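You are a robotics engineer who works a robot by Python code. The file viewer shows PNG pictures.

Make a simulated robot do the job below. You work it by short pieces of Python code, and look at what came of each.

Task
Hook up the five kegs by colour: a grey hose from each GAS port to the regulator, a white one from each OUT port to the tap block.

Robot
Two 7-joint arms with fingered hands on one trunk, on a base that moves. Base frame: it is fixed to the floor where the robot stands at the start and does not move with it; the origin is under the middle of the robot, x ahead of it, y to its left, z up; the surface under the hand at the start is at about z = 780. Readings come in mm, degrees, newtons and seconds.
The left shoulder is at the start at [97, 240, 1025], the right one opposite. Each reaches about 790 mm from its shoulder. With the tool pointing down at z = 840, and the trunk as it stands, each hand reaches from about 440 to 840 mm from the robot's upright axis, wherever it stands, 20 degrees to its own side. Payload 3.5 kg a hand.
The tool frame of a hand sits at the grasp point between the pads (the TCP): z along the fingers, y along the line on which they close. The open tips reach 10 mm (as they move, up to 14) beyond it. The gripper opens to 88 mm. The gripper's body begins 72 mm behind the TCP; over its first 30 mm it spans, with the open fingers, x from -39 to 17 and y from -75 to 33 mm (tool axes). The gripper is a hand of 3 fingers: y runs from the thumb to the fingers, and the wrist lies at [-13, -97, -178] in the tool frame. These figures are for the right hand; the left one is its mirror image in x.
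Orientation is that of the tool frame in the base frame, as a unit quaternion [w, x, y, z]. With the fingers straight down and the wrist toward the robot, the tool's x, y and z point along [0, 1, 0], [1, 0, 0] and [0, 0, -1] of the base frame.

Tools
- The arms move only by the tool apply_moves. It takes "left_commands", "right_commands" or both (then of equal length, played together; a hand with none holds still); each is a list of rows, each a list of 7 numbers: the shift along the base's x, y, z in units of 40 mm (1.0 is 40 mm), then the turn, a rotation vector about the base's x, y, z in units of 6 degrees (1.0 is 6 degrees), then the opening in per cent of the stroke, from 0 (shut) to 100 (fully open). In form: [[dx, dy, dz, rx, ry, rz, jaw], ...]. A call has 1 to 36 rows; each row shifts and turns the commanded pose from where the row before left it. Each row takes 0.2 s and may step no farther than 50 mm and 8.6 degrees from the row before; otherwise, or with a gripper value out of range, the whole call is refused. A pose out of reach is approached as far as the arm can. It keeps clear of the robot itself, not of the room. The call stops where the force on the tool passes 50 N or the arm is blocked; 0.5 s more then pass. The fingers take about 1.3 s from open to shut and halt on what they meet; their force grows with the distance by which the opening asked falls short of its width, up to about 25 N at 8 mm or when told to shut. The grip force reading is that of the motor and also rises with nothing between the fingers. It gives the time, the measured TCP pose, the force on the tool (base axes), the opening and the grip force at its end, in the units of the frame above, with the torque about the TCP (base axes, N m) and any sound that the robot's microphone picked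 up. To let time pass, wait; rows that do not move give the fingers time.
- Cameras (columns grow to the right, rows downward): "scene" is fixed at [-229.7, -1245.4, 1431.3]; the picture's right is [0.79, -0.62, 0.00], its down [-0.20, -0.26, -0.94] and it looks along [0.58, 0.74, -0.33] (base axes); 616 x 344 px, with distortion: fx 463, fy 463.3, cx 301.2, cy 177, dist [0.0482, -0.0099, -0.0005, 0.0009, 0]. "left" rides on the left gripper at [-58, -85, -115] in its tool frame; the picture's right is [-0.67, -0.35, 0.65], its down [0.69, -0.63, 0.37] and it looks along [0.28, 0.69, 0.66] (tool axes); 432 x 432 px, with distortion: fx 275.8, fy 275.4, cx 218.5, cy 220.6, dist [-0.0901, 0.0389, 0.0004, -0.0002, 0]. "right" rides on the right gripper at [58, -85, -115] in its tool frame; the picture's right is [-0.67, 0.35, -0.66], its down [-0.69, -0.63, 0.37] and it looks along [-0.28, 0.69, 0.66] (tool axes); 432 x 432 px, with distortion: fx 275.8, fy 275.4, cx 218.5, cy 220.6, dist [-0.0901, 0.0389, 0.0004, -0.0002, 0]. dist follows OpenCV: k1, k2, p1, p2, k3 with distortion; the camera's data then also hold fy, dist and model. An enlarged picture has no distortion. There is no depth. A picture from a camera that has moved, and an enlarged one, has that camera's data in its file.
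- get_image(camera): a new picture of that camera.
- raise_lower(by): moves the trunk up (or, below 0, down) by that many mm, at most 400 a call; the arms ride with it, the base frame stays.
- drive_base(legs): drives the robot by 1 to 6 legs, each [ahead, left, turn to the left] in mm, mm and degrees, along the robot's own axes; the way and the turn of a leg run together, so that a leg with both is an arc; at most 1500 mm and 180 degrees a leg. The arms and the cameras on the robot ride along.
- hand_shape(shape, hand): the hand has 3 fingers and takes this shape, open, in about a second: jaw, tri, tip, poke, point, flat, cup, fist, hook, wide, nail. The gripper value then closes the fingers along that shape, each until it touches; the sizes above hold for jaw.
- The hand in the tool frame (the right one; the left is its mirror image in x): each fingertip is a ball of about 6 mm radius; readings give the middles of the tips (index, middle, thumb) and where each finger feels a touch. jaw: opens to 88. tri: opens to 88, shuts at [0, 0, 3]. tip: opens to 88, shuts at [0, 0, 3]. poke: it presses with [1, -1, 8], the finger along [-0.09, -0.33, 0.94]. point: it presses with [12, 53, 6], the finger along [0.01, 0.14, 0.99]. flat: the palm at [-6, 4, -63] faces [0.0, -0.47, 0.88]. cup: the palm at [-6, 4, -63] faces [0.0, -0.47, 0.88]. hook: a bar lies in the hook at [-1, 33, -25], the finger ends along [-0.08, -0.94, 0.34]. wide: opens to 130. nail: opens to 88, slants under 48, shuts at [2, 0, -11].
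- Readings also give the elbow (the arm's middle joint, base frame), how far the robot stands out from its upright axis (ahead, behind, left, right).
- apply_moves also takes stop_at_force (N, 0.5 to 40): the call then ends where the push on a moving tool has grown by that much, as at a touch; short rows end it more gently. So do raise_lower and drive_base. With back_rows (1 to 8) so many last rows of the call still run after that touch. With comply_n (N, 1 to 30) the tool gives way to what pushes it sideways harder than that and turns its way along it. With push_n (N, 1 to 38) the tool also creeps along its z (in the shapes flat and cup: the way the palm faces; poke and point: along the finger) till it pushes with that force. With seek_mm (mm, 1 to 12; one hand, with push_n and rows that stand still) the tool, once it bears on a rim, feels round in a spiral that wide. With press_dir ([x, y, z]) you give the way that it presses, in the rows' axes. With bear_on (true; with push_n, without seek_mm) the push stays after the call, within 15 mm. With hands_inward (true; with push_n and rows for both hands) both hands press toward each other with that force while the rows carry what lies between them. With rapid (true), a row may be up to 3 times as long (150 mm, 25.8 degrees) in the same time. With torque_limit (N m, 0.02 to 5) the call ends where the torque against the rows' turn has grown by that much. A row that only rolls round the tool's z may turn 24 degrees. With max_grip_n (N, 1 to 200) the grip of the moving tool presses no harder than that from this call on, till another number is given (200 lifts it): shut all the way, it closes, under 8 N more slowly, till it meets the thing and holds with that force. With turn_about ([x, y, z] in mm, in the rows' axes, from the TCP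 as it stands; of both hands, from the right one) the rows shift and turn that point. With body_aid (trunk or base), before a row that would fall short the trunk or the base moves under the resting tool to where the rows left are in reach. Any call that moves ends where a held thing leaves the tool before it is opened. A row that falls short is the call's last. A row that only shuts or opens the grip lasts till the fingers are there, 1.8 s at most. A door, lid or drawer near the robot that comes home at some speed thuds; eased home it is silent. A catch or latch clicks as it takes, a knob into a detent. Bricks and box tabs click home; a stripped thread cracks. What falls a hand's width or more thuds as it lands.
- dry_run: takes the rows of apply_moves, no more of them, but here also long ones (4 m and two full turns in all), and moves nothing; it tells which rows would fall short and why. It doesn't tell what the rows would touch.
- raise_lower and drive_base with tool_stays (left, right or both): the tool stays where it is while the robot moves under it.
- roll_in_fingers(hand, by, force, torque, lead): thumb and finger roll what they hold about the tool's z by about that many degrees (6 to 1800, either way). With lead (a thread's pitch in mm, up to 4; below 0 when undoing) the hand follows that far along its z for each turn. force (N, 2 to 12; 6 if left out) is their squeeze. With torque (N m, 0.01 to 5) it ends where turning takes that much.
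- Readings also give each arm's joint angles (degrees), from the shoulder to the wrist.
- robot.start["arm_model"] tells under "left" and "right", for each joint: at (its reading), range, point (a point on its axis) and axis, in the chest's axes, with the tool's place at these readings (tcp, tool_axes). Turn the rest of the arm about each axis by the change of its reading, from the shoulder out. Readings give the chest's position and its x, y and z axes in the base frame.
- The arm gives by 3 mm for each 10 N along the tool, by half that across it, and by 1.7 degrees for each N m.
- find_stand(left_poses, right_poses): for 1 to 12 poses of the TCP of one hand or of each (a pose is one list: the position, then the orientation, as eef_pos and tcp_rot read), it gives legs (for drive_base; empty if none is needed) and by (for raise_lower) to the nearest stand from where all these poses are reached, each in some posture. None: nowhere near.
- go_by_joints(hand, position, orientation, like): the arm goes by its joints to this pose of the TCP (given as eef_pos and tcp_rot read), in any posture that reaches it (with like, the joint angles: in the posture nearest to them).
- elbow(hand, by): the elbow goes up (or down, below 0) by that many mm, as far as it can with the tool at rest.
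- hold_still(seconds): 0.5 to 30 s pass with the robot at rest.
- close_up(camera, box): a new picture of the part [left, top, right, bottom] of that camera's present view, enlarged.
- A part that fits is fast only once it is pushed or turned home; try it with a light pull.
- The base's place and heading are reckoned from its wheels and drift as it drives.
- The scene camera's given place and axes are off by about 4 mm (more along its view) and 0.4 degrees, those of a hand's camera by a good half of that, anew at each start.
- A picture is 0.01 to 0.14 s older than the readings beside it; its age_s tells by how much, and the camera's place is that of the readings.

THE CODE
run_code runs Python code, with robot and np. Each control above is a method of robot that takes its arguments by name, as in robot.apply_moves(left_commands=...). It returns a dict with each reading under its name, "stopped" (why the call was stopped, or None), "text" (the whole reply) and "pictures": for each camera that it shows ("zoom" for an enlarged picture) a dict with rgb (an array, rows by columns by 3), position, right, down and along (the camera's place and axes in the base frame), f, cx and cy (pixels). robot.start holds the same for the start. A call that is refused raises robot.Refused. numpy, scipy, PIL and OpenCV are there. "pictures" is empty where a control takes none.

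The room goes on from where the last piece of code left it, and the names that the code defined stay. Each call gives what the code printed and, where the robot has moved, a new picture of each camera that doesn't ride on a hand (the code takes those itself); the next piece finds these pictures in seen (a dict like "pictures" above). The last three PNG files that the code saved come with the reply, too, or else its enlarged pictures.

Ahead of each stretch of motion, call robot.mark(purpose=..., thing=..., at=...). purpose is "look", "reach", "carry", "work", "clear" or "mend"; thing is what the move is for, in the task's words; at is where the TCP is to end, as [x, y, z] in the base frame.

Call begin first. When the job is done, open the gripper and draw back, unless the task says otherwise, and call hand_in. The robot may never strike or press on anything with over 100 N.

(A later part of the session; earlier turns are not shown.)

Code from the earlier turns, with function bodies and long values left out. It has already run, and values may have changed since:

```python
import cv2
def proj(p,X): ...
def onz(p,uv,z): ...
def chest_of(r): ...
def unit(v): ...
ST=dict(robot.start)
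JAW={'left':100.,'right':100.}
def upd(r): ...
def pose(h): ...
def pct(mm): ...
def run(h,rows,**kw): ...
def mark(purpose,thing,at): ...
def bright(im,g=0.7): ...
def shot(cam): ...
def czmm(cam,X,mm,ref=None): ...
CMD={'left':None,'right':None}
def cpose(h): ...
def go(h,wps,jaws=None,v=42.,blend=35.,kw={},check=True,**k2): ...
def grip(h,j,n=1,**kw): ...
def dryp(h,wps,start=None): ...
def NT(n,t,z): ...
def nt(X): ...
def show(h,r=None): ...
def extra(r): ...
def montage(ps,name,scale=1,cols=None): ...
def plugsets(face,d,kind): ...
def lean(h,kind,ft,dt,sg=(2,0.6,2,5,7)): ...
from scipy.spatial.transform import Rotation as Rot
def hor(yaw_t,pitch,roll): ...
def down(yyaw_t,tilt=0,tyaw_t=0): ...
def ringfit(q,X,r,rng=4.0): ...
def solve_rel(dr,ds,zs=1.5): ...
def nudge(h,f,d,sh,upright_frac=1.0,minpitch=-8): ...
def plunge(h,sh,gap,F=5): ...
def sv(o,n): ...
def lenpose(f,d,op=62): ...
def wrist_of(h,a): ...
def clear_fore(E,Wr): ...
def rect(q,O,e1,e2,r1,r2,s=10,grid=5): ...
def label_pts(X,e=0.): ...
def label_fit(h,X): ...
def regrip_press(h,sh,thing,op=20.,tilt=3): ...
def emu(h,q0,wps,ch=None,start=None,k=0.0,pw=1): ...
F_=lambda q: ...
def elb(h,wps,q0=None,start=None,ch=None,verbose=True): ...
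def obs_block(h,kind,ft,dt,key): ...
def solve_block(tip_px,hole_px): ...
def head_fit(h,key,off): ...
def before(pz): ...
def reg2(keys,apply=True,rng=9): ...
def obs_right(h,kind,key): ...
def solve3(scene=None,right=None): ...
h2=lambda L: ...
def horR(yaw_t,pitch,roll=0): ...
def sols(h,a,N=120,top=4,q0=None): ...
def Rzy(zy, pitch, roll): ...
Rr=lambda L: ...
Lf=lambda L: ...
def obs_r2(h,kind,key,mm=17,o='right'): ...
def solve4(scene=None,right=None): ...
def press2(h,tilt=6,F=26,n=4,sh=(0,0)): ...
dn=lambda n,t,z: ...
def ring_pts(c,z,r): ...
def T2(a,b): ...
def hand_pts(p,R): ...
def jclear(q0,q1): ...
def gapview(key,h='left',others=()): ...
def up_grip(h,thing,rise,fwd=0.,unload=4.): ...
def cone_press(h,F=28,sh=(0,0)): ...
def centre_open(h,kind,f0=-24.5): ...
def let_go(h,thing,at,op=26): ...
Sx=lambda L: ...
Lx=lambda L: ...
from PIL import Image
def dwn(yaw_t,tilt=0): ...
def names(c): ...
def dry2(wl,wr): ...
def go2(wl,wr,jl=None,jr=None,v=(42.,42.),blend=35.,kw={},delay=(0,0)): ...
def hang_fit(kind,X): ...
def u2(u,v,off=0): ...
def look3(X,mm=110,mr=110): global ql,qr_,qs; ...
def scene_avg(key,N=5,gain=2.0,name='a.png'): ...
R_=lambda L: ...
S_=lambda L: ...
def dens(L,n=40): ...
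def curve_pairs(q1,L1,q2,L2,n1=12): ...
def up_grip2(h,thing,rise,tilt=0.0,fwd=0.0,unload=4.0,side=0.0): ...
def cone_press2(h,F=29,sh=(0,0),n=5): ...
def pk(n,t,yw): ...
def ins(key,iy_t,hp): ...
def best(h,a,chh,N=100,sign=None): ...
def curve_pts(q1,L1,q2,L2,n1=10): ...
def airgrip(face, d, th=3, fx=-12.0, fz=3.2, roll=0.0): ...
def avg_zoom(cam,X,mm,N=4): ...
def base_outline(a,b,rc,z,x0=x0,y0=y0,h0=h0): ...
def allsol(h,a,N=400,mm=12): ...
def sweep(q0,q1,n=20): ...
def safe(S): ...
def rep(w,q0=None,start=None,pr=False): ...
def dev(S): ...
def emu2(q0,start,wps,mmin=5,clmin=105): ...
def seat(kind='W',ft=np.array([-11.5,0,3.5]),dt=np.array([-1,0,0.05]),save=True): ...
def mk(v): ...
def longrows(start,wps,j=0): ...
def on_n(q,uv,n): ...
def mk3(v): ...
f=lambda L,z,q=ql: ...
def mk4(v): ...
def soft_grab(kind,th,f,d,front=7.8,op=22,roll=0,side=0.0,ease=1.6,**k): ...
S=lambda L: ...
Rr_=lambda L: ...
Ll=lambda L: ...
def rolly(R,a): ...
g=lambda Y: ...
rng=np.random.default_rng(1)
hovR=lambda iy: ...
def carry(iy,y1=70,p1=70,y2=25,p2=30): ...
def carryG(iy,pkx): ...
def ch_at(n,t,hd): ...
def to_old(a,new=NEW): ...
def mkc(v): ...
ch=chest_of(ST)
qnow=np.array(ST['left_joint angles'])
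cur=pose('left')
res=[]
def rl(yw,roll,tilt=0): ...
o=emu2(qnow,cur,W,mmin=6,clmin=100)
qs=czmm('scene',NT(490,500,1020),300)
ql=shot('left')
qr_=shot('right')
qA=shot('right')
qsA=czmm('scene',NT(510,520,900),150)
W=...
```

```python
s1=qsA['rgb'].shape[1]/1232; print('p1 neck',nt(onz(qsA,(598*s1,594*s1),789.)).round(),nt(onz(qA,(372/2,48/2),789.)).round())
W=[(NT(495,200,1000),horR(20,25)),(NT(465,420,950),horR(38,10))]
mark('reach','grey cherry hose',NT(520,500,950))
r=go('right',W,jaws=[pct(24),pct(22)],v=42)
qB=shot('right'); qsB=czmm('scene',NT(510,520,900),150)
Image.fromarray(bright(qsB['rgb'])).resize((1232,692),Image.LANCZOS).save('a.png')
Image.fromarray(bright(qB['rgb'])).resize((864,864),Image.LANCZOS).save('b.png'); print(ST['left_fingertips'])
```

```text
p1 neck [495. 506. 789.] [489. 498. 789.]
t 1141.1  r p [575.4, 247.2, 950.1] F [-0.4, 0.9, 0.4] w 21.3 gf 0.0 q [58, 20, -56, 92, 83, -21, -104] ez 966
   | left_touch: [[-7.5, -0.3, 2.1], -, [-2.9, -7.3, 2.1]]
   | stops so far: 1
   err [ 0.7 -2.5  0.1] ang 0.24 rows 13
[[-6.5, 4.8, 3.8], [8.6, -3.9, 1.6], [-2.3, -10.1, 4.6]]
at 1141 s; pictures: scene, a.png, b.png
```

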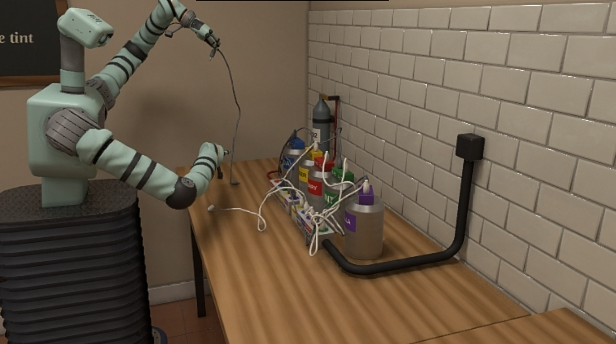

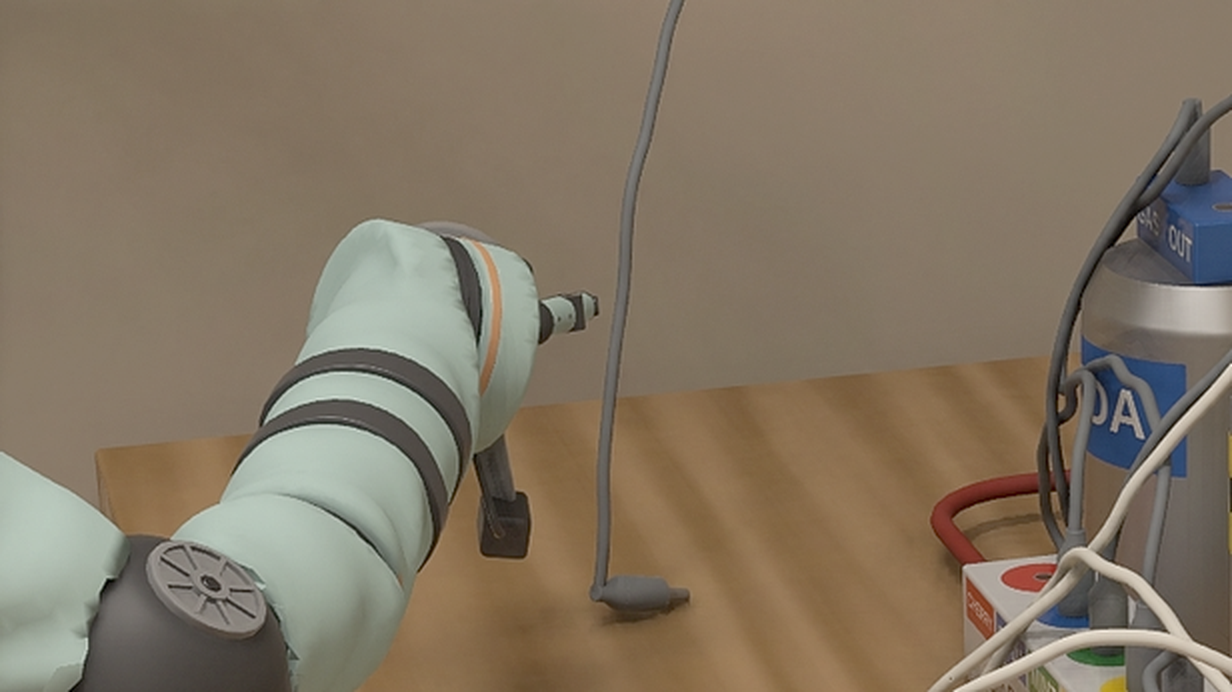

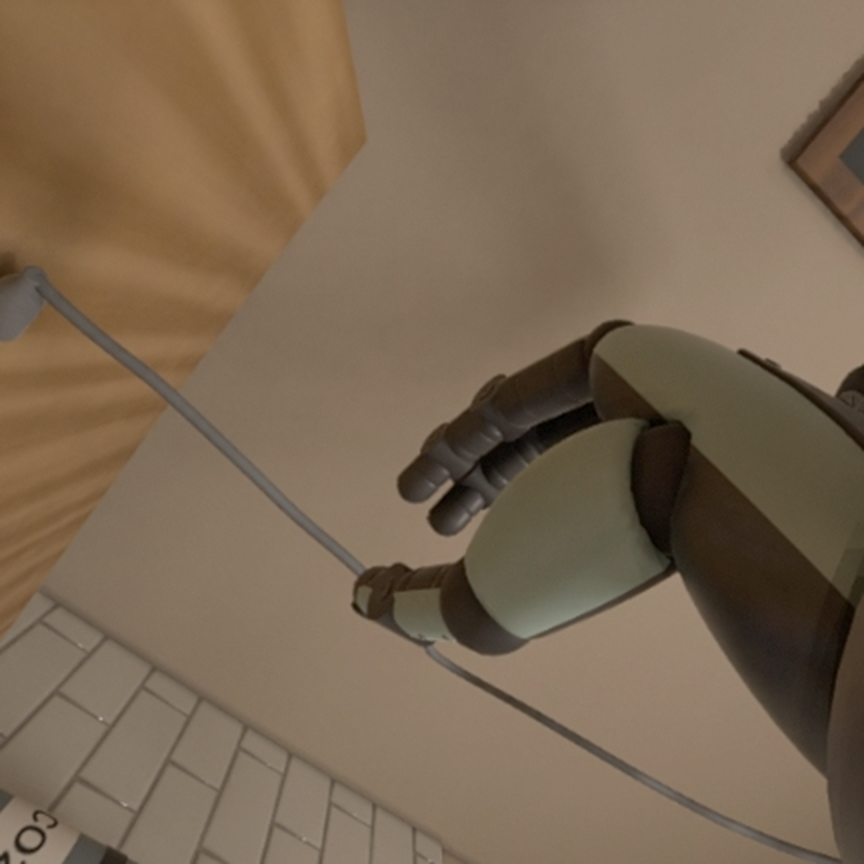

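```python
LB=[(x/2,y/2) for x,y in[(45,290),(100,338),(160,385),(220,442),(280,500),(330,545),(362,572),(430,650),(470,678),(540,718),(620,765)]]
LS=[(x*s1,y*s1) for x,y in[(601,585),(603,520),(605,440),(613,370),(622,290),(628,210),(640,155),(655,90),(675,10)]]
LA=[(x/2,y/2) for x,y in[(382,52),(430,58),(480,70),(540,84),(590,102),(630,122),(660,128),(700,119),(780,114)]]
C1=curve_pts(qB,LB,qsB,LS,14); C2=curve_pts(qB,LB,qA,LA,14)
print(np.array([nt(c) for c in C1]).round(1)); print(np.array([nt(c) for c in C2]).round(1))
```

```text
[[ 493.2  480.2  818.3]
 [ 495.5  486.1  836.6]
 [ 497.7  489.3  857.6]
 [ 499.7  486.1  879.8]
 [ 505.5  493.4  901.8]
 [ 509.8  496.1  925.5]
 [ 513.6  501.   951.2]
 [ 520.7  505.7  978.7]
 [ 530.8  511.7 1009.1]]
[[ 487.5  464.3  825.5]
 [ 489.9  471.2  842.3]
 [ 492.9  475.6  860.7]
 [ 496.7  478.2  880.9]
 [ 501.4  482.9  902.2]
 [ 504.8  484.1  924.7]
 [ 509.8  491.3  949.3]
 [ 515.1  492.9  974.9]
 [ 524.   497.2 1003. ]
 [ 554.3  559.  1064.9]
 [ 543.9  542.8 1091.5]
 [ 530.2  520.4 1110.4]
 [ 519.2  499.4 1126.6]]
at 1141 s; pictures: none, as the robot has not moved
```

```python
print('neck by near view',nt(onz(qB,(33/2,278/2),790.)).round(1))
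HP=NT(511,493,945)
def hose_line(q,X,span=14):
    # centre line and width of the dark hose near X, in a zoomed picture
    im=np.asarray(q['rgb'],float).mean(2); c=proj(q,X[None])[0]; d=unit(proj(q,(X+[0,0,10])[None])[0]-c); nrm=np.array([-d[1],d[0]])
    sc=np.linalg.norm(proj(q,(X+[0,0,1])[None])[0]-c); out=[]
    from scipy.ndimage import map_coordinates,gaussian_filter1d
    for a in np.linspace(-span,span,8)*sc:
        s_=np.arange(-14*sc,14*sc,0.25); pr=np.mean([map_coordinates(im,[(c[1]+(a+b)*d[1]+s_*nrm[1]),(c[0]+(a+b)*d[0]+s_*nrm[0])],order=1) for b in(-2,-1,0,1,2)],0)
        g=gaussian_filter1d(pr,4,order=1); i=g.argmin(); j=g.argmax()
        out.append((c+a*d+nrm*(s_[i]+s_[j])/2,(s_[j]-s_[i])/sc))
    return out
z1=avg_zoom('right',HP-[0,0,25],40)
p,R=cpose('right')
r=go('right',[(p+52*R[:,2]+[0,0,4],R)],jaws=[pct(24)],v=30)
z2=avg_zoom('right',HP-[0,0,25],40)
montage([bright(z1['rgb']),bright(z2['rgb'])],'a.png',2)
```

```text
neck by near view [492.2 484.9 790. ]
t 1142.8  r p [622.2, 265.0, 945.2] F [0.7, -0.2, -0.6] w 22.6 gf 0.0 q [62, 11, -53, 76, 102, -24, -124] ez 976
   | left_touch: [[-8.4, 0.6, 1.1], -, [-3.9, -6.4, 2.1]]
   | stops so far: 1
   err [-0.8 -1.8  0.2] ang 0.22 rows 2
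at 1143 s; pictures: scene, a.png
```

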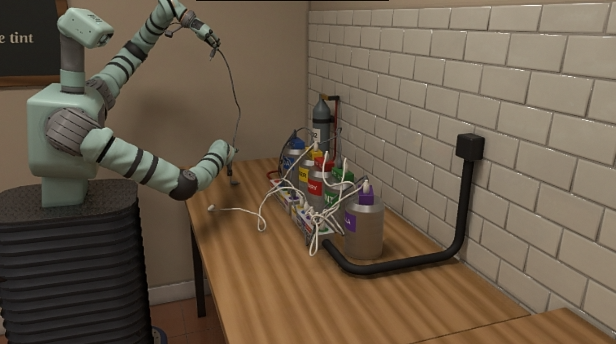

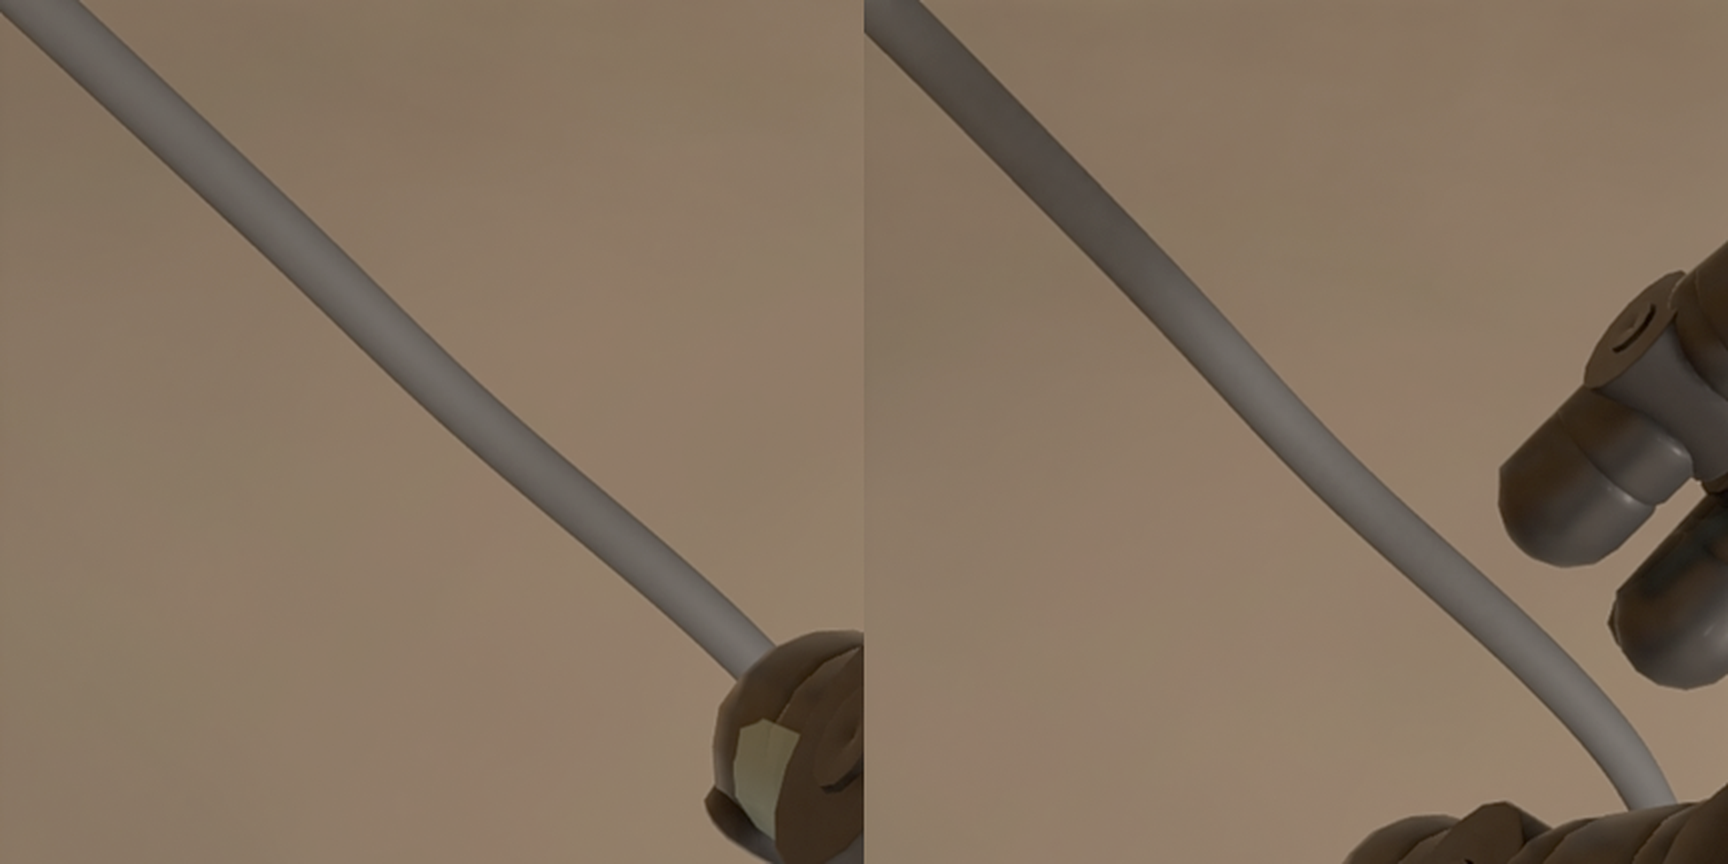

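```python
La=[(x/2,y/2) for x,y in[(45,7),(200,152),(330,277),(430,376),(500,437),(600,519),(680,587),(755,660)]]
Lb=[((x-864)/2,y/2) for x,y in[(890,12),(1000,122),(1120,243),(1220,357),(1310,455),(1400,538),(1480,606),(1560,681),(1610,738),(1650,803)]]
C=curve_pts(z1,La,z2,Lb,10); p,R=pose('right')
for c in C: print(nt(c).round(1),((c-p)@R).round(1))
```

```text
[508.6 511.9 866.6] [70.4 46.7 54.2]
[510.4 513.1 876.6] [60.1 46.6 54.5]
[511.6 512.8 886.8] [49.9 45.6 53.6]
[513.9 515.1 897.3] [39.  46.  54.9]
[517.1 518.7 907.9] [27.8 46.9 57.8]
[520.9 523.6 919.3] [15.5 48.4 61.7]
[524.1 529.1 931.3] [ 2.7 50.7 65.5]
[525.6 531.  943.6] [-9.8 51.3 65.7]
[526.2 530.1 955.8] [-21.8  50.3  63.5]
[527.6 528.9 967.9] [-33.8  48.5  61.7]
at 1143 s; pictures: none, as the robot has not moved
```

```python
p,R=cpose('right'); HP=NT(523,525,935)
r=go('right',[(p+46*R[:,1]+16*R[:,2],R)],jaws=[pct(26)],v=30)
z3=avg_zoom('right',HP-[0,0,15],45); qsC=czmm('scene',NT(510,520,900),150)
im=np.array(bright(z3['rgb']))
for c in C:
    u=proj(z3,c[None])[0]; cv2.circle(im,(int(u[0]),int(u[1])),2,(0,255,0),-1)
im2=np.array(bright(qsC['rgb']))
for c in C:
    u=proj(qsC,c[None])[0]; cv2.circle(im2,(int(u[0]),int(u[1])),1,(0,255,0),-1)
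Image.fromarray(im).resize((864,864),Image.LANCZOS).save('a.png'); Image.fromarray(im2).resize((1232,692),Image.LANCZOS).save('b.png')
```

```text
t 1143.8  r p [620.9, 313.9, 942.5] F [-0.2, 0.2, 0.2] w 24.4 gf 0.1 q [65, 5, -56, 71, 95, -20, -120] ez 982
   | left_touch: [[-7.3, 0.5, 1.0], -, [-3.4, -6.9, 1.5]]
   | stops so far: 1
   err [-1.7 -1.5  0.3] ang 0.22 rows 2
at 1144 s; pictures: scene, a.png, b.png
```

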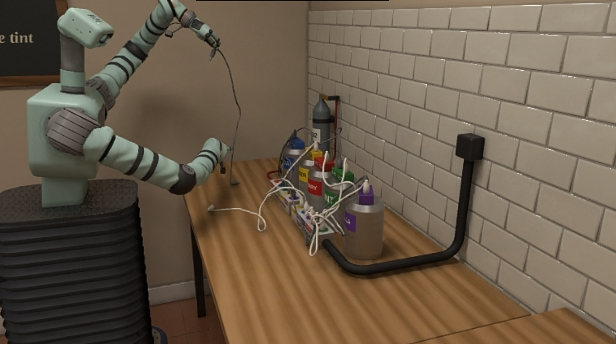

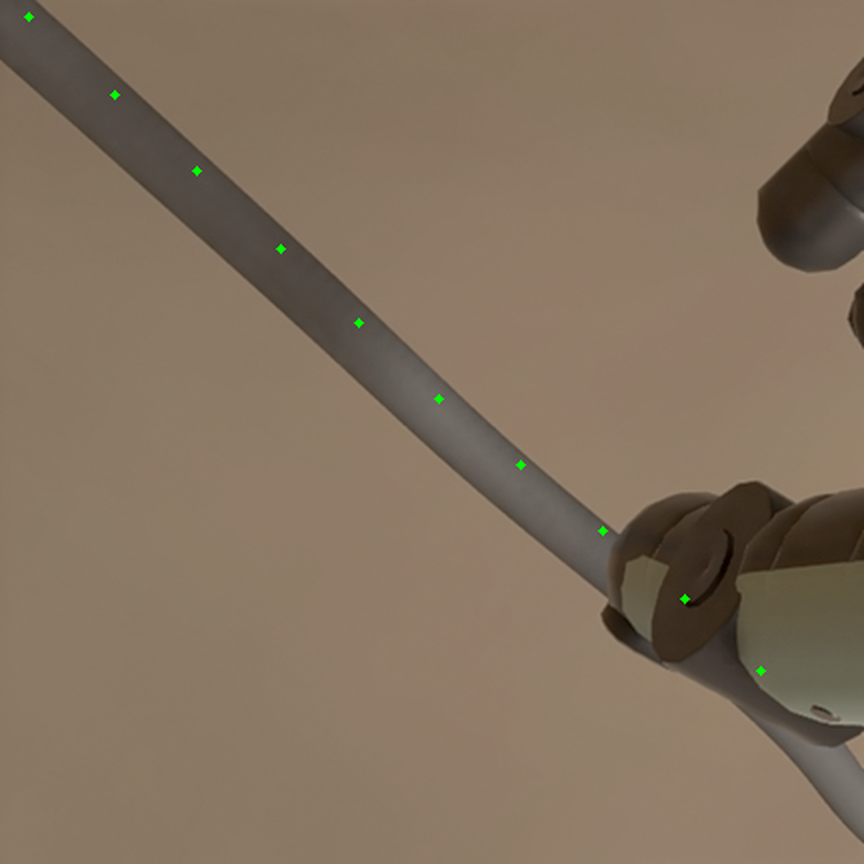

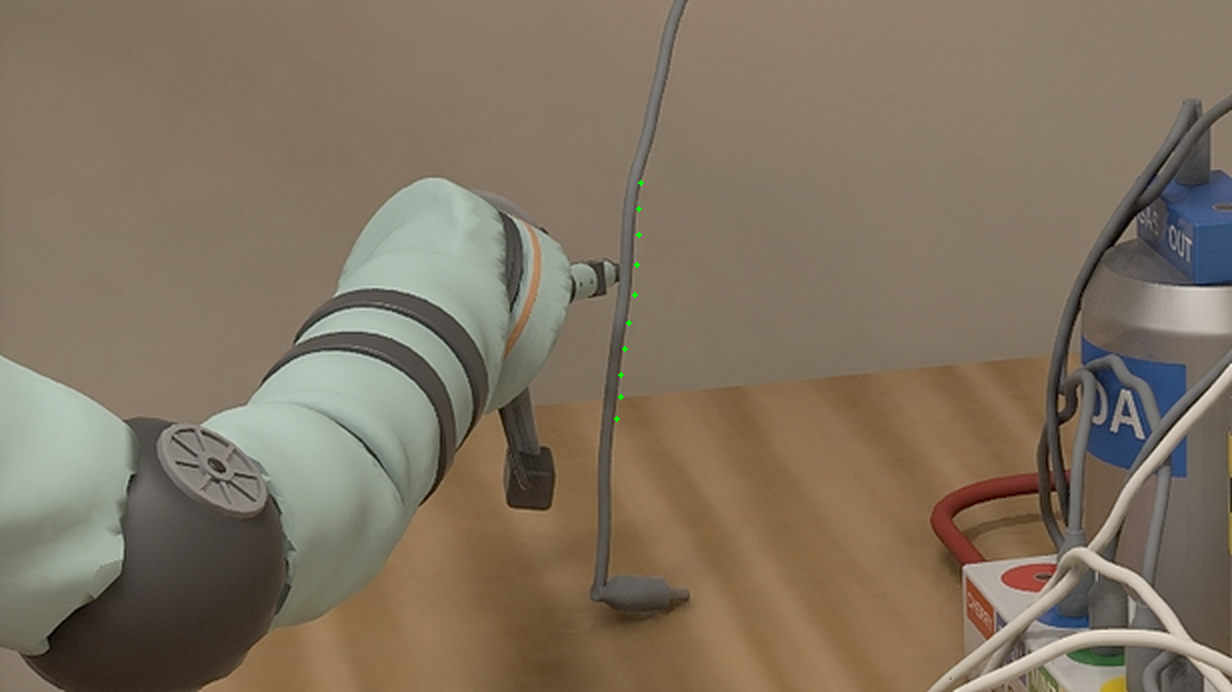

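```python
Lc=[(x/2,y/2) for x,y in[(10,23),(100,104),(200,195),(300,287),(400,382),(480,455),(560,523),(610,562),(700,640),(790,735),(860,812)]]
C3=curve_pts(z2,Lb,z3,Lc,12); p,R=pose('right')
for c in C3: print(nt(c).round(1),((c-p)@R).round(1))
q4=czmm('scene',p,25); montage([bright(q4['rgb'])],'a.png',1.6)
```

```text
[506.5 503.2 867.6] [70.5 -5.3 31.6]
[508.1 504.6 876.2] [61.7 -5.2 32.3]
[509.3 504.8 885.2] [52.6 -5.8 31.8]
[511.  505.9 894.4] [43.2 -5.9 32.1]
[513.6 508.8 903.8] [33.3 -5.2 34.3]
[516.9 513.  913.4] [22.9 -4.  37.8]
[519.5 515.6 923.9] [11.9 -3.5 39.5]
[521.2 517.2 934.6] [ 1.  -3.3 40. ]
[521.9 517.2 945.6] [-9.9 -3.7 38.6]
[522.6 516.4 956.3] [-20.5  -4.8  36.8]
[523.6 513.8 966.8] [-30.7  -7.5  34.2]
[530.4 522.8 980.6] [-46.1  -4.6  42.5]
at 1144 s; pictures: a.png
```

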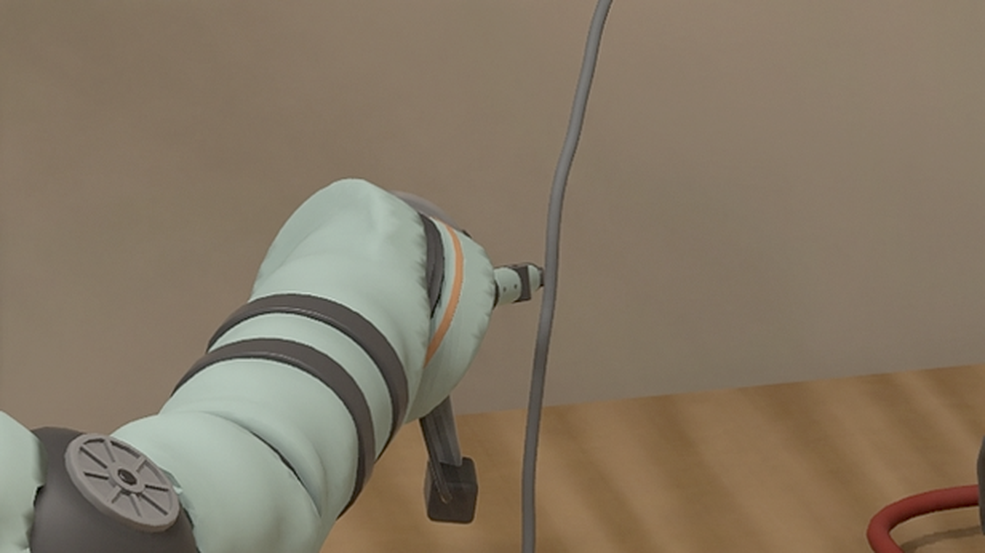

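```python
p,R=cpose('right')
r=go('right',[(p+41*R[:,2]-0.5*R[:,1],R)],jaws=[pct(22)],v=24)
r=run('right',[[0,0,0,0,0,0,pct(8)]]); CMD['right']=None
p,R=pose('right'); z4=avg_zoom('right',p+R@[8,0,3],25); print(ST['right_fingertips'])
im=np.array(bright(z4['rgb']))
for zz,col in((-3,(255,0,0)),(3,(0,255,0)),(9,(0,128,255))):
    for xx in range(-10,40,3):
        u=proj(z4,(p+R@[xx,-1.0,zz])[None])[0]; cv2.circle(im,(int(round(u[0])),int(round(u[1]))),1,col,-1)
Image.fromarray(im).resize((864,864),Image.LANCZOS).save('a.png')
```

```text
t 1144.9  r p [658.7, 326.4, 934.1] F [0.1, -0.3, 0.8] w 21.5 gf 0.0 q [67, -4, -47, 54, 111, -28, -141] ez 987
   | left_touch: [[-7.7, 0.0, 1.2], -, [-2.8, -7.3, 1.6]]
   | stops so far: 1
   err [-2.1 -1.9 -1. ] ang 0.33 rows 2
t 1146.4  r p [659.2, 325.9, 934.5] F [0.4, 0.0, 0.1] w 8.2 gf 0.0 q [67, -5, -47, 53, 111, -28, -141] ez 988
   | left_touch: [[-8.0, -0.2, 1.5], -, [-3.2, -7.0, 2.3]]
   | stops so far: 1
[[4.8, 9.0, 3.4], [-8.5, 10.9, 3.0], [-0.1, -9.3, 2.1]]
at 1147 s; pictures: scene, a.png
```

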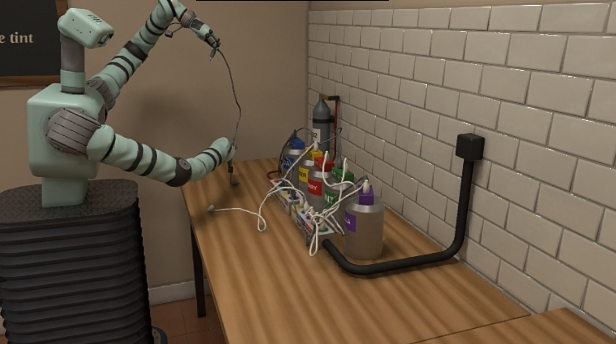

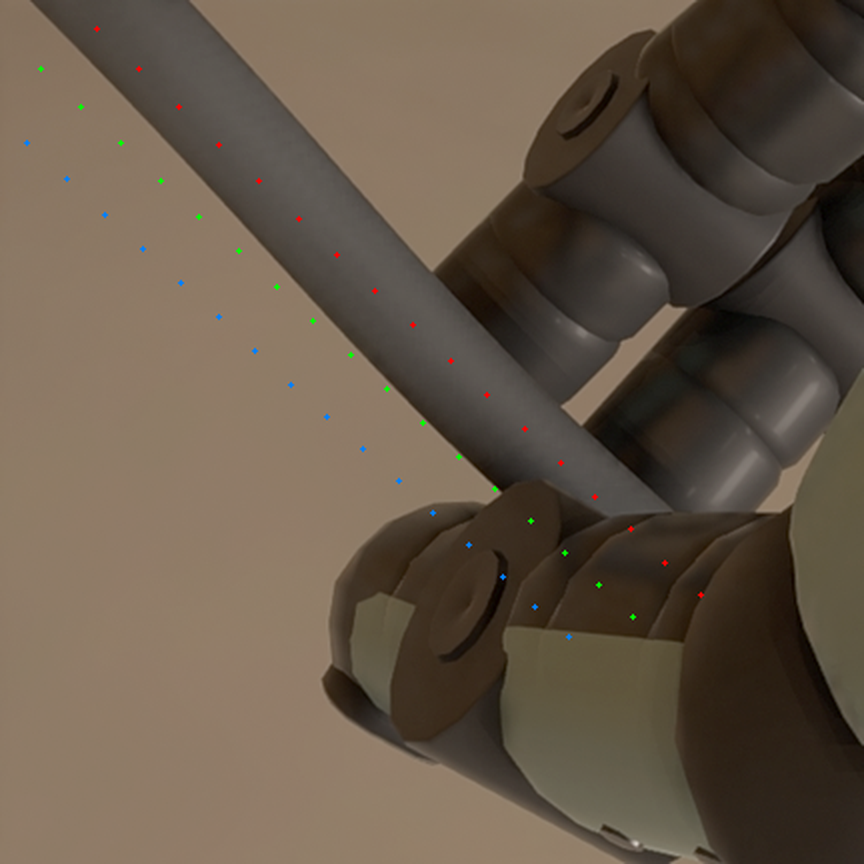

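```python
p,R=pose('right'); d_=-3.0*R[:,2]
r=run('right',[[*(d_/40).tolist(),0,0,0,pct(8)]]); CMD['right']=None
print('moved',((pose('right')[0]-p)@R).round(1))
r=grip('right',0,max_grip_n=20); r=grip('right',0)
p,R=pose('right'); z4=czmm('right',p+R@[8,0,3],25); print(ST['right_fingertips'])
im=np.array(bright(z4['rgb']))
for zz,col in((-3,(255,0,0)),(3,(0,255,0)),(9,(0,128,255))):
    for xx in range(-10,40,3):
        u=proj(z4,(p+R@[xx,-1.0,zz])[None])[0]; cv2.circle(im,(int(round(u[0])),int(round(u[1]))),1,col,-1)
Image.fromarray(im).resize((864,864),Image.LANCZOS).save('a.png')
```

```text
t 1147.2  r p [657.0, 324.8, 936.2] F [-0.3, 0.1, 0.2] w 9.3 gf 0.2 q [67, -3, -50, 55, 113, -25, -141] ez 993
   | left_touch: [[-7.9, 0.9, 1.1], -, [-3.0, -6.9, 2.3]]
   | stops so far: 1
moved [-1.3 -0.3 -2.7]
t 1148.1  r p [657.1, 324.9, 936.2] F [-0.4, -0.1, -0.3] w 0.2 gf 9.9 q [67, -3, -50, 55, 113, -25, -141] ez 993
   | left_touch: [[-8.0, -0.1, 0.6], -, [-3.1, -7.4, 2.1]]
   | stops so far: 1
t 1148.7  r p [657.1, 324.8, 936.2] F [-0.6, -0.6, 0.4] w 0.2 gf 19.6 q [67, -3, -50, 55, 113, -25, -141] ez 993
   | left_touch: [[-8.3, 0.1, 1.6], -, [-3.1, -7.3, 2.6]]
   | stops so far: 1
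[[5.1, 0.4, 3.7], [-9.0, -3.2, 2.2], [-0.9, -3.2, 2.9]]
at 1149 s; pictures: scene, a.png
```

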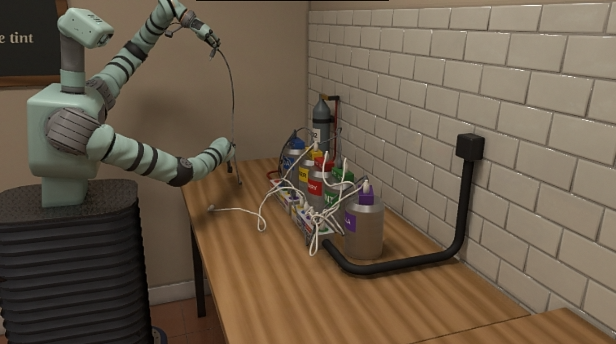

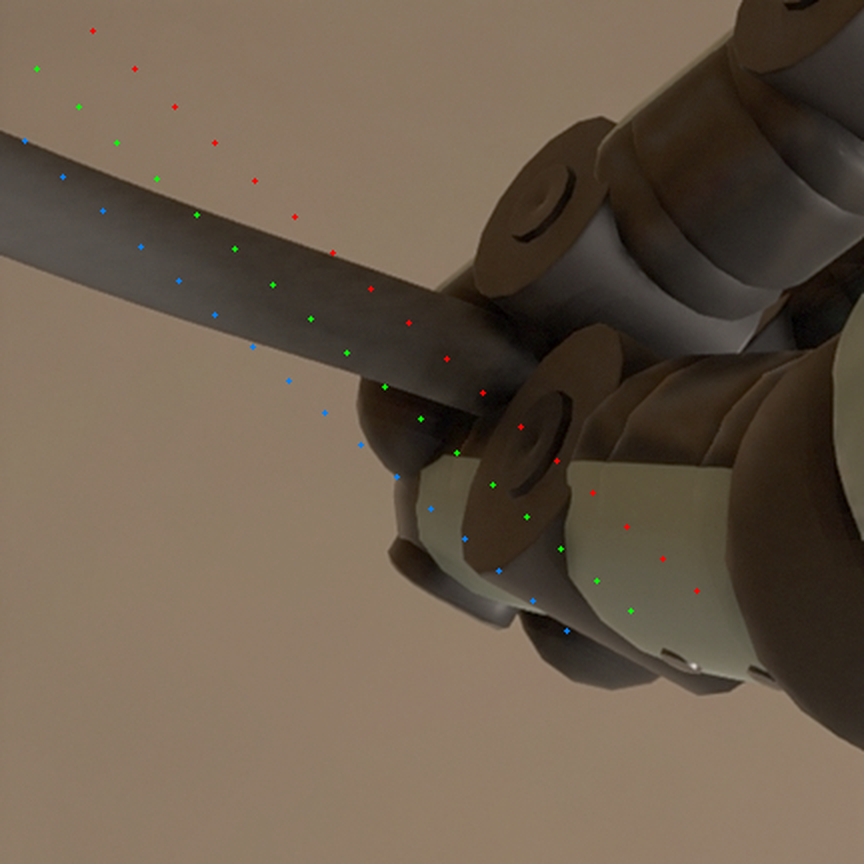

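```python
from scipy.interpolate import CubicSpline
from scipy.spatial.transform import RotationSpline
def sync(wl,wr,T,N,jl=None,jr=None):
    s_=np.linspace(0,1,N+1); e=s_-np.sin(2*np.pi*s_)/(2*np.pi)*0.75; out={}; paths={}
    for h,w,j in(('left',wl,jl),('right',wr,jr)):
        W_=[cpose(h)]+list(w); ps=CubicSpline(T,np.array([a[0] for a in W_]),bc_type='natural')(e); Rs=RotationSpline(T,Rot.from_matrix(np.array([a[1] for a in W_])))(e).as_matrix()
        jj=np.interp(e,T,[JAW[h]]+list(j)) if j is not None else [JAW[h]]*(N+1)
        out[h]=[[*map(float,(ps[i+1]-ps[i])/40),*map(float,np.degrees(Rot.from_matrix(Rs[i+1]@Rs[i].T).as_rotvec())/6),float(jj[i+1])] for i in range(N)]
        paths[h]=list(zip(ps,Rs))
        A=np.array(out[h]); print(h,'max step',(np.linalg.norm(A[:,:3],axis=1).max()*40).round(),(np.linalg.norm(A[:,3:6],axis=1).max()*6).round(1))
    return out,paths
def play(out,paths,**kw):
    r=robot.apply_moves(left_commands=out['left'],right_commands=out['right'],**kw); upd(r)
    for h in out:
        JAW[h]=out[h][-1][6]; CMD[h]=None if r['stopped'] else (np.array(paths[h][-1][0]),paths[h][-1][1]); show(h)
    if r['stopped']: print('STOPPED',r['stopped'])
    extra(r); return r
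ch=chest_of(ST); CMD['right']=None
wl=[(NT(475,690,1170),hor(24,45,0)),(NT(525,560,985),hor(5,28,0)),(NT(588,364,910),hor(-8,7,0))]
wr=[(NT(545,370,1060),horR(30,10,-35)),(NT(580,305,1190),horR(22,8,-60)),(NT(598,285,1252),horR(18,8,-68))]
out,paths=sync(wl,wr,[0,0.36,0.7,1.0],34)
print([int(np.linalg.norm(a[0]-b[0])) for a,b in zip(paths['left'],paths['right'])][::3])
elb('left',paths['left'][2::2]); elb('right',paths['right'][2::2])
print(robot.dry_run(left_commands=out['left'],right_commands=out['right'])['text'][:400])
```

```text
left max step 39.0 4.4
right max step 25.0 4.5
[389, 371, 346, 325, 331, 346, 336, 331, 334, 339, 345, 349]
  end [  71.   59.  -90.   96.  101.   32. -122.] elbow [ 280.  682. 1091.] min clear 165 min ez 1091 err 0.1 margin 26
  end [  71.   59.  -91.   96.  101.   33. -122.] elbow [ 281.  681. 1093.] min clear 165 min ez 1093 err 0.1 margin 27
  end [  71.   59.  -91.   96.  101.   33. -122.] elbow [ 281.  681. 1094.] min clear 165 min ez 1094 err 0.1 margin 27
  end [  69.   59.  -87.   96.  101.   31. -123.] elbow [ 277.  684. 1086.] min clear 165 min ez 1086 err 0.1 margin 27
  end [107.  31. -49.  71.  98. -88. -99.] elbow [ 311.   -0. 1234.] min clear 205 min ez 991 err 0.1 margin 21
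  end [ 113.   35.  -61.   71.  104.  -79. -101.] elbow [ 301.  -10. 1264.] min clear 205 min ez 993 err 0.1 margin 21
  end [ 113.   35.  -61.   71.  104.  -79. -101.] elbow [ 301.  -10. 1264.] min clear 205 min ez 992 err 0.1 margin 21
  end [ 118.   37.  -72.   72.  109.  -71. -103.] elbow [ 290.  -13. 1290.] min clear 205 min ez 993 err 0.1 margin 21
every row is in reach
left fingertips at the last pose, as now bent (base frame): [[675.0, 152.0, 904.0], [678.0, 159.0, 919.0], [682.0, 164.0, 909.0]]
right fingertips at the last pose, as now bent (base frame): [[661.0, 76.0, 1250.0], [661.0, 89.0, 1258.0], [661.0, 80.0, 1254.0]]
at 1150 s; pictures: scene
```

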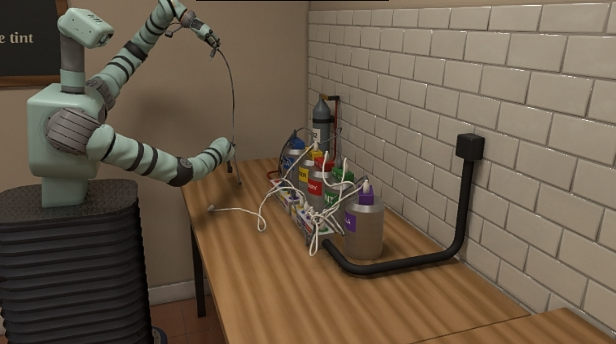

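```python
mark('carry','grey cherry hose to the regulator',wl[-1][0])
r=play(out,paths); print(ST['left_fingertips'],ST['right_fingertips'])
qs=czmm('scene',NT(590,330,1050),260); Image.fromarray(bright(qs['rgb'])).resize((1232,692),Image.LANCZOS).save('a.png')
p,R=pose('left'); ql=czmm('left',p-[0,0,20],50); qr_=shot('right'); Image.fromarray(np.hstack([bright(ql['rgb']),bright(qr_['rgb'])])).resize((1728,864),Image.LANCZOS).save('b.png')
```

```text
t 1157.8  l p [673.2, 157.1, 910.0] F [0.0, -1.1, -0.1] w 0.0 gf 15.8 q [73, 60, -92, 98, 104, 34, -124] ez 1100
t 1157.8  r p [657.8, 80.9, 1251.4] F [-0.4, 0.1, -1.3] w 0.2 gf 19.6 q [123, 39, -78, 72, 113, -67, -104] ez 1307
   | stops so far: 1
[[-6.3, 5.4, 3.6], [8.8, -6.8, 1.2], [-0.8, -9.3, 4.4]] [[4.8, -0.9, 2.0], [-9.9, -3.5, 2.0], [0.6, -2.9, 2.3]]
at 1159 s; pictures: scene, a.png, b.png
```

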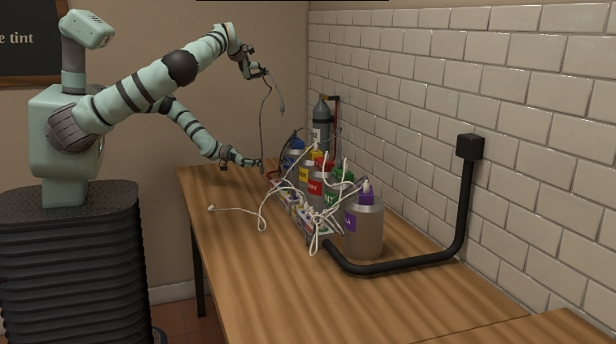

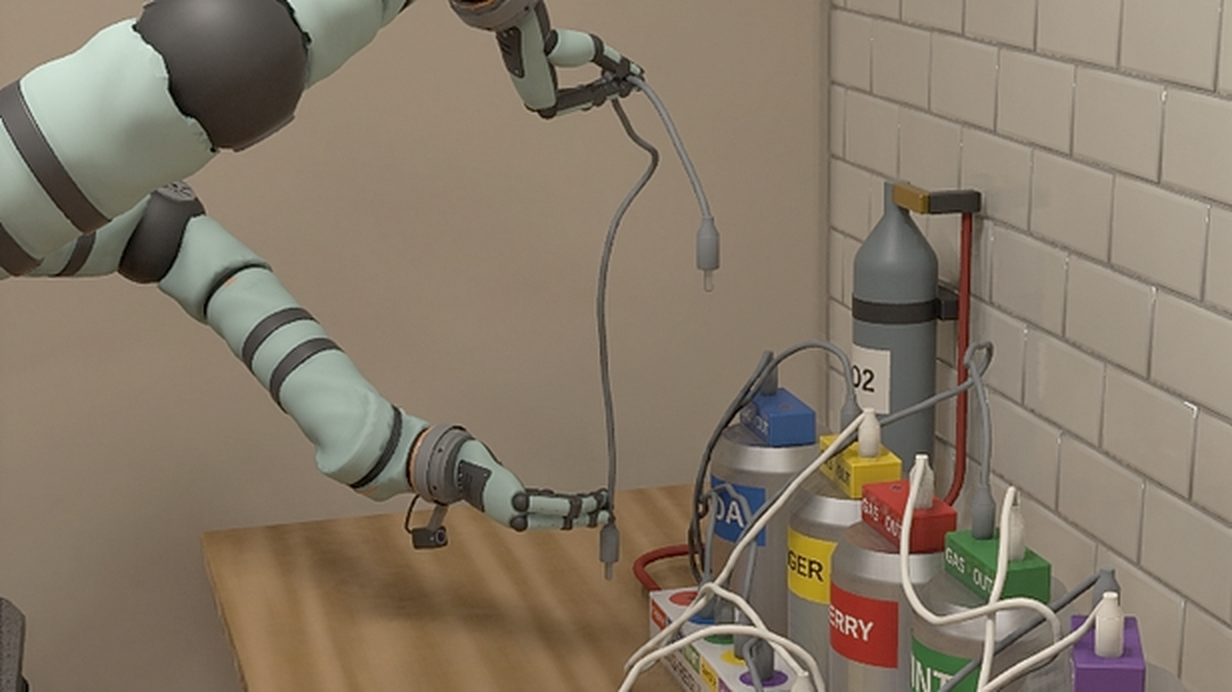

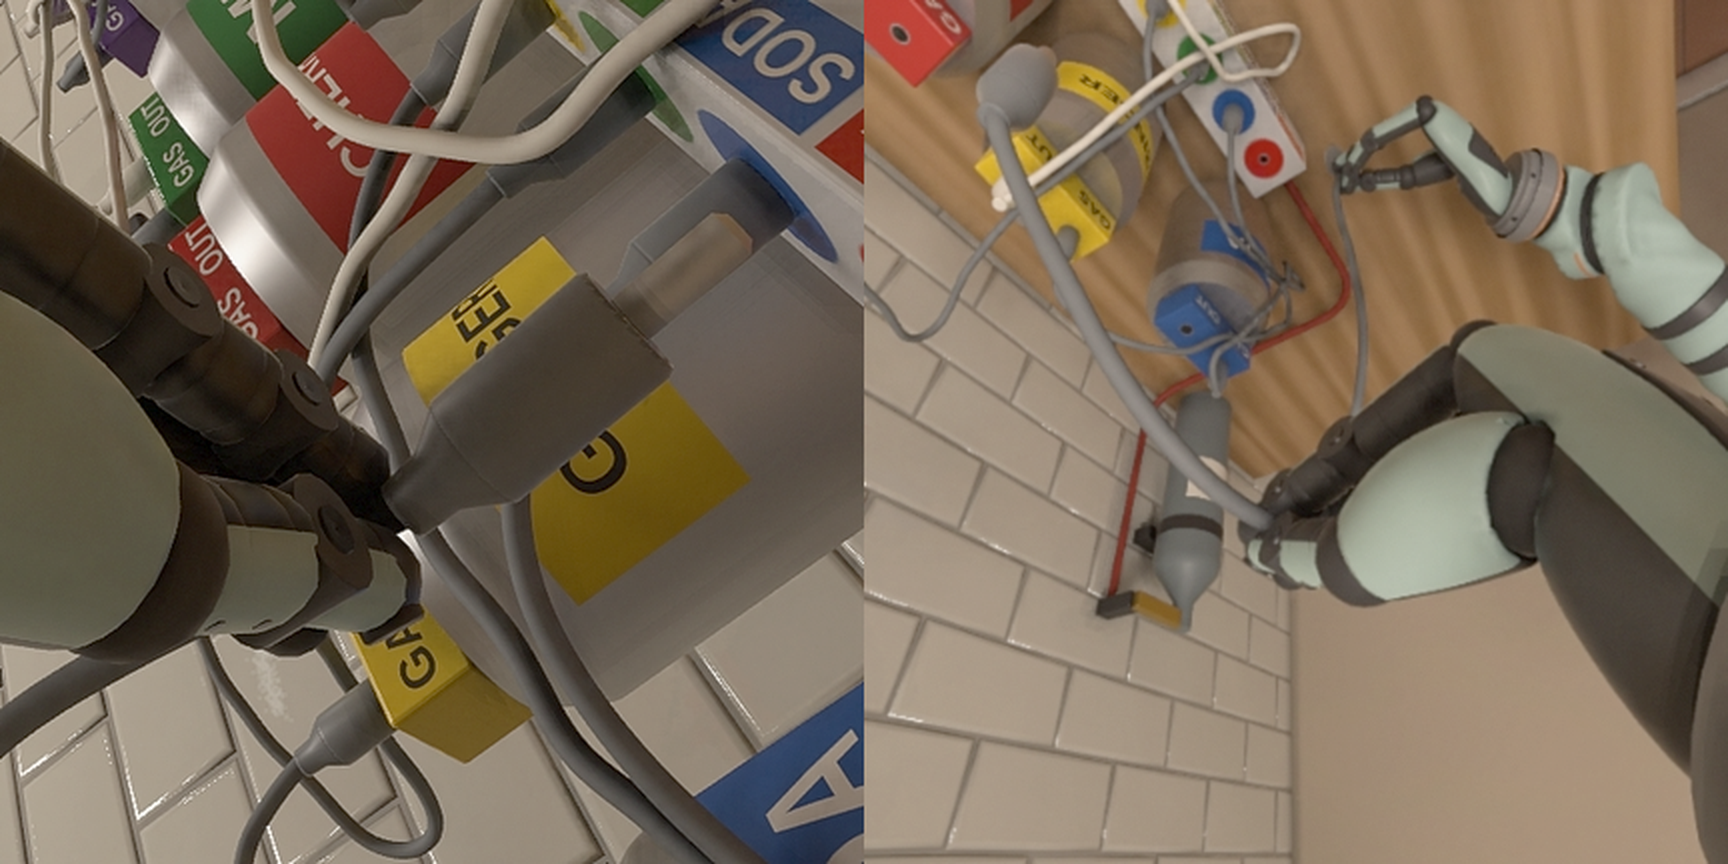

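```python
p,R=cpose('left'); mark('reach','grey cherry hose plug',p+[0,0,-34])
r=run('left',[[0,0,0,0,0,0,pct(30)]]); CMD['left']=None
r=go('left',[(p-22*R[:,2]+[0,0,-8],R),(p-32*R[:,2]+[0,0,-34],R)],jaws=[pct(30),pct(30)],v=22,blend=12)
qs=czmm('scene',NT(590,370,880),70); ql=shot('left'); qr_=czmm('right',NT(590,370,880),70)
Image.fromarray(bright(qs['rgb'])).resize((1232,692),Image.LANCZOS).save('a.png')
Image.fromarray(np.hstack([bright(ql['rgb']),bright(qr_['rgb'])])).resize((1728,864),Image.LANCZOS).save('b.png')
```

```text
t 1160.7  l p [673.2, 157.2, 909.9] F [-0.7, 0.0, 0.2] w 35.6 gf 0.1 q [73, 60, -92, 98, 104, 34, -124] ez 1100
   | stops so far: 1
t 1162.3  l p [645.1, 171.5, 881.0] F [0.7, 0.2, -0.3] w 31.0 gf 0.1 q [68, 60, -93, 101, 100, 39, -128] ez 1080
   | stops so far: 1
   err [ 0.1 -0.2  1.1] ang 0.56 rows 4
at 1163 s; pictures: scene, a.png, b.png
```

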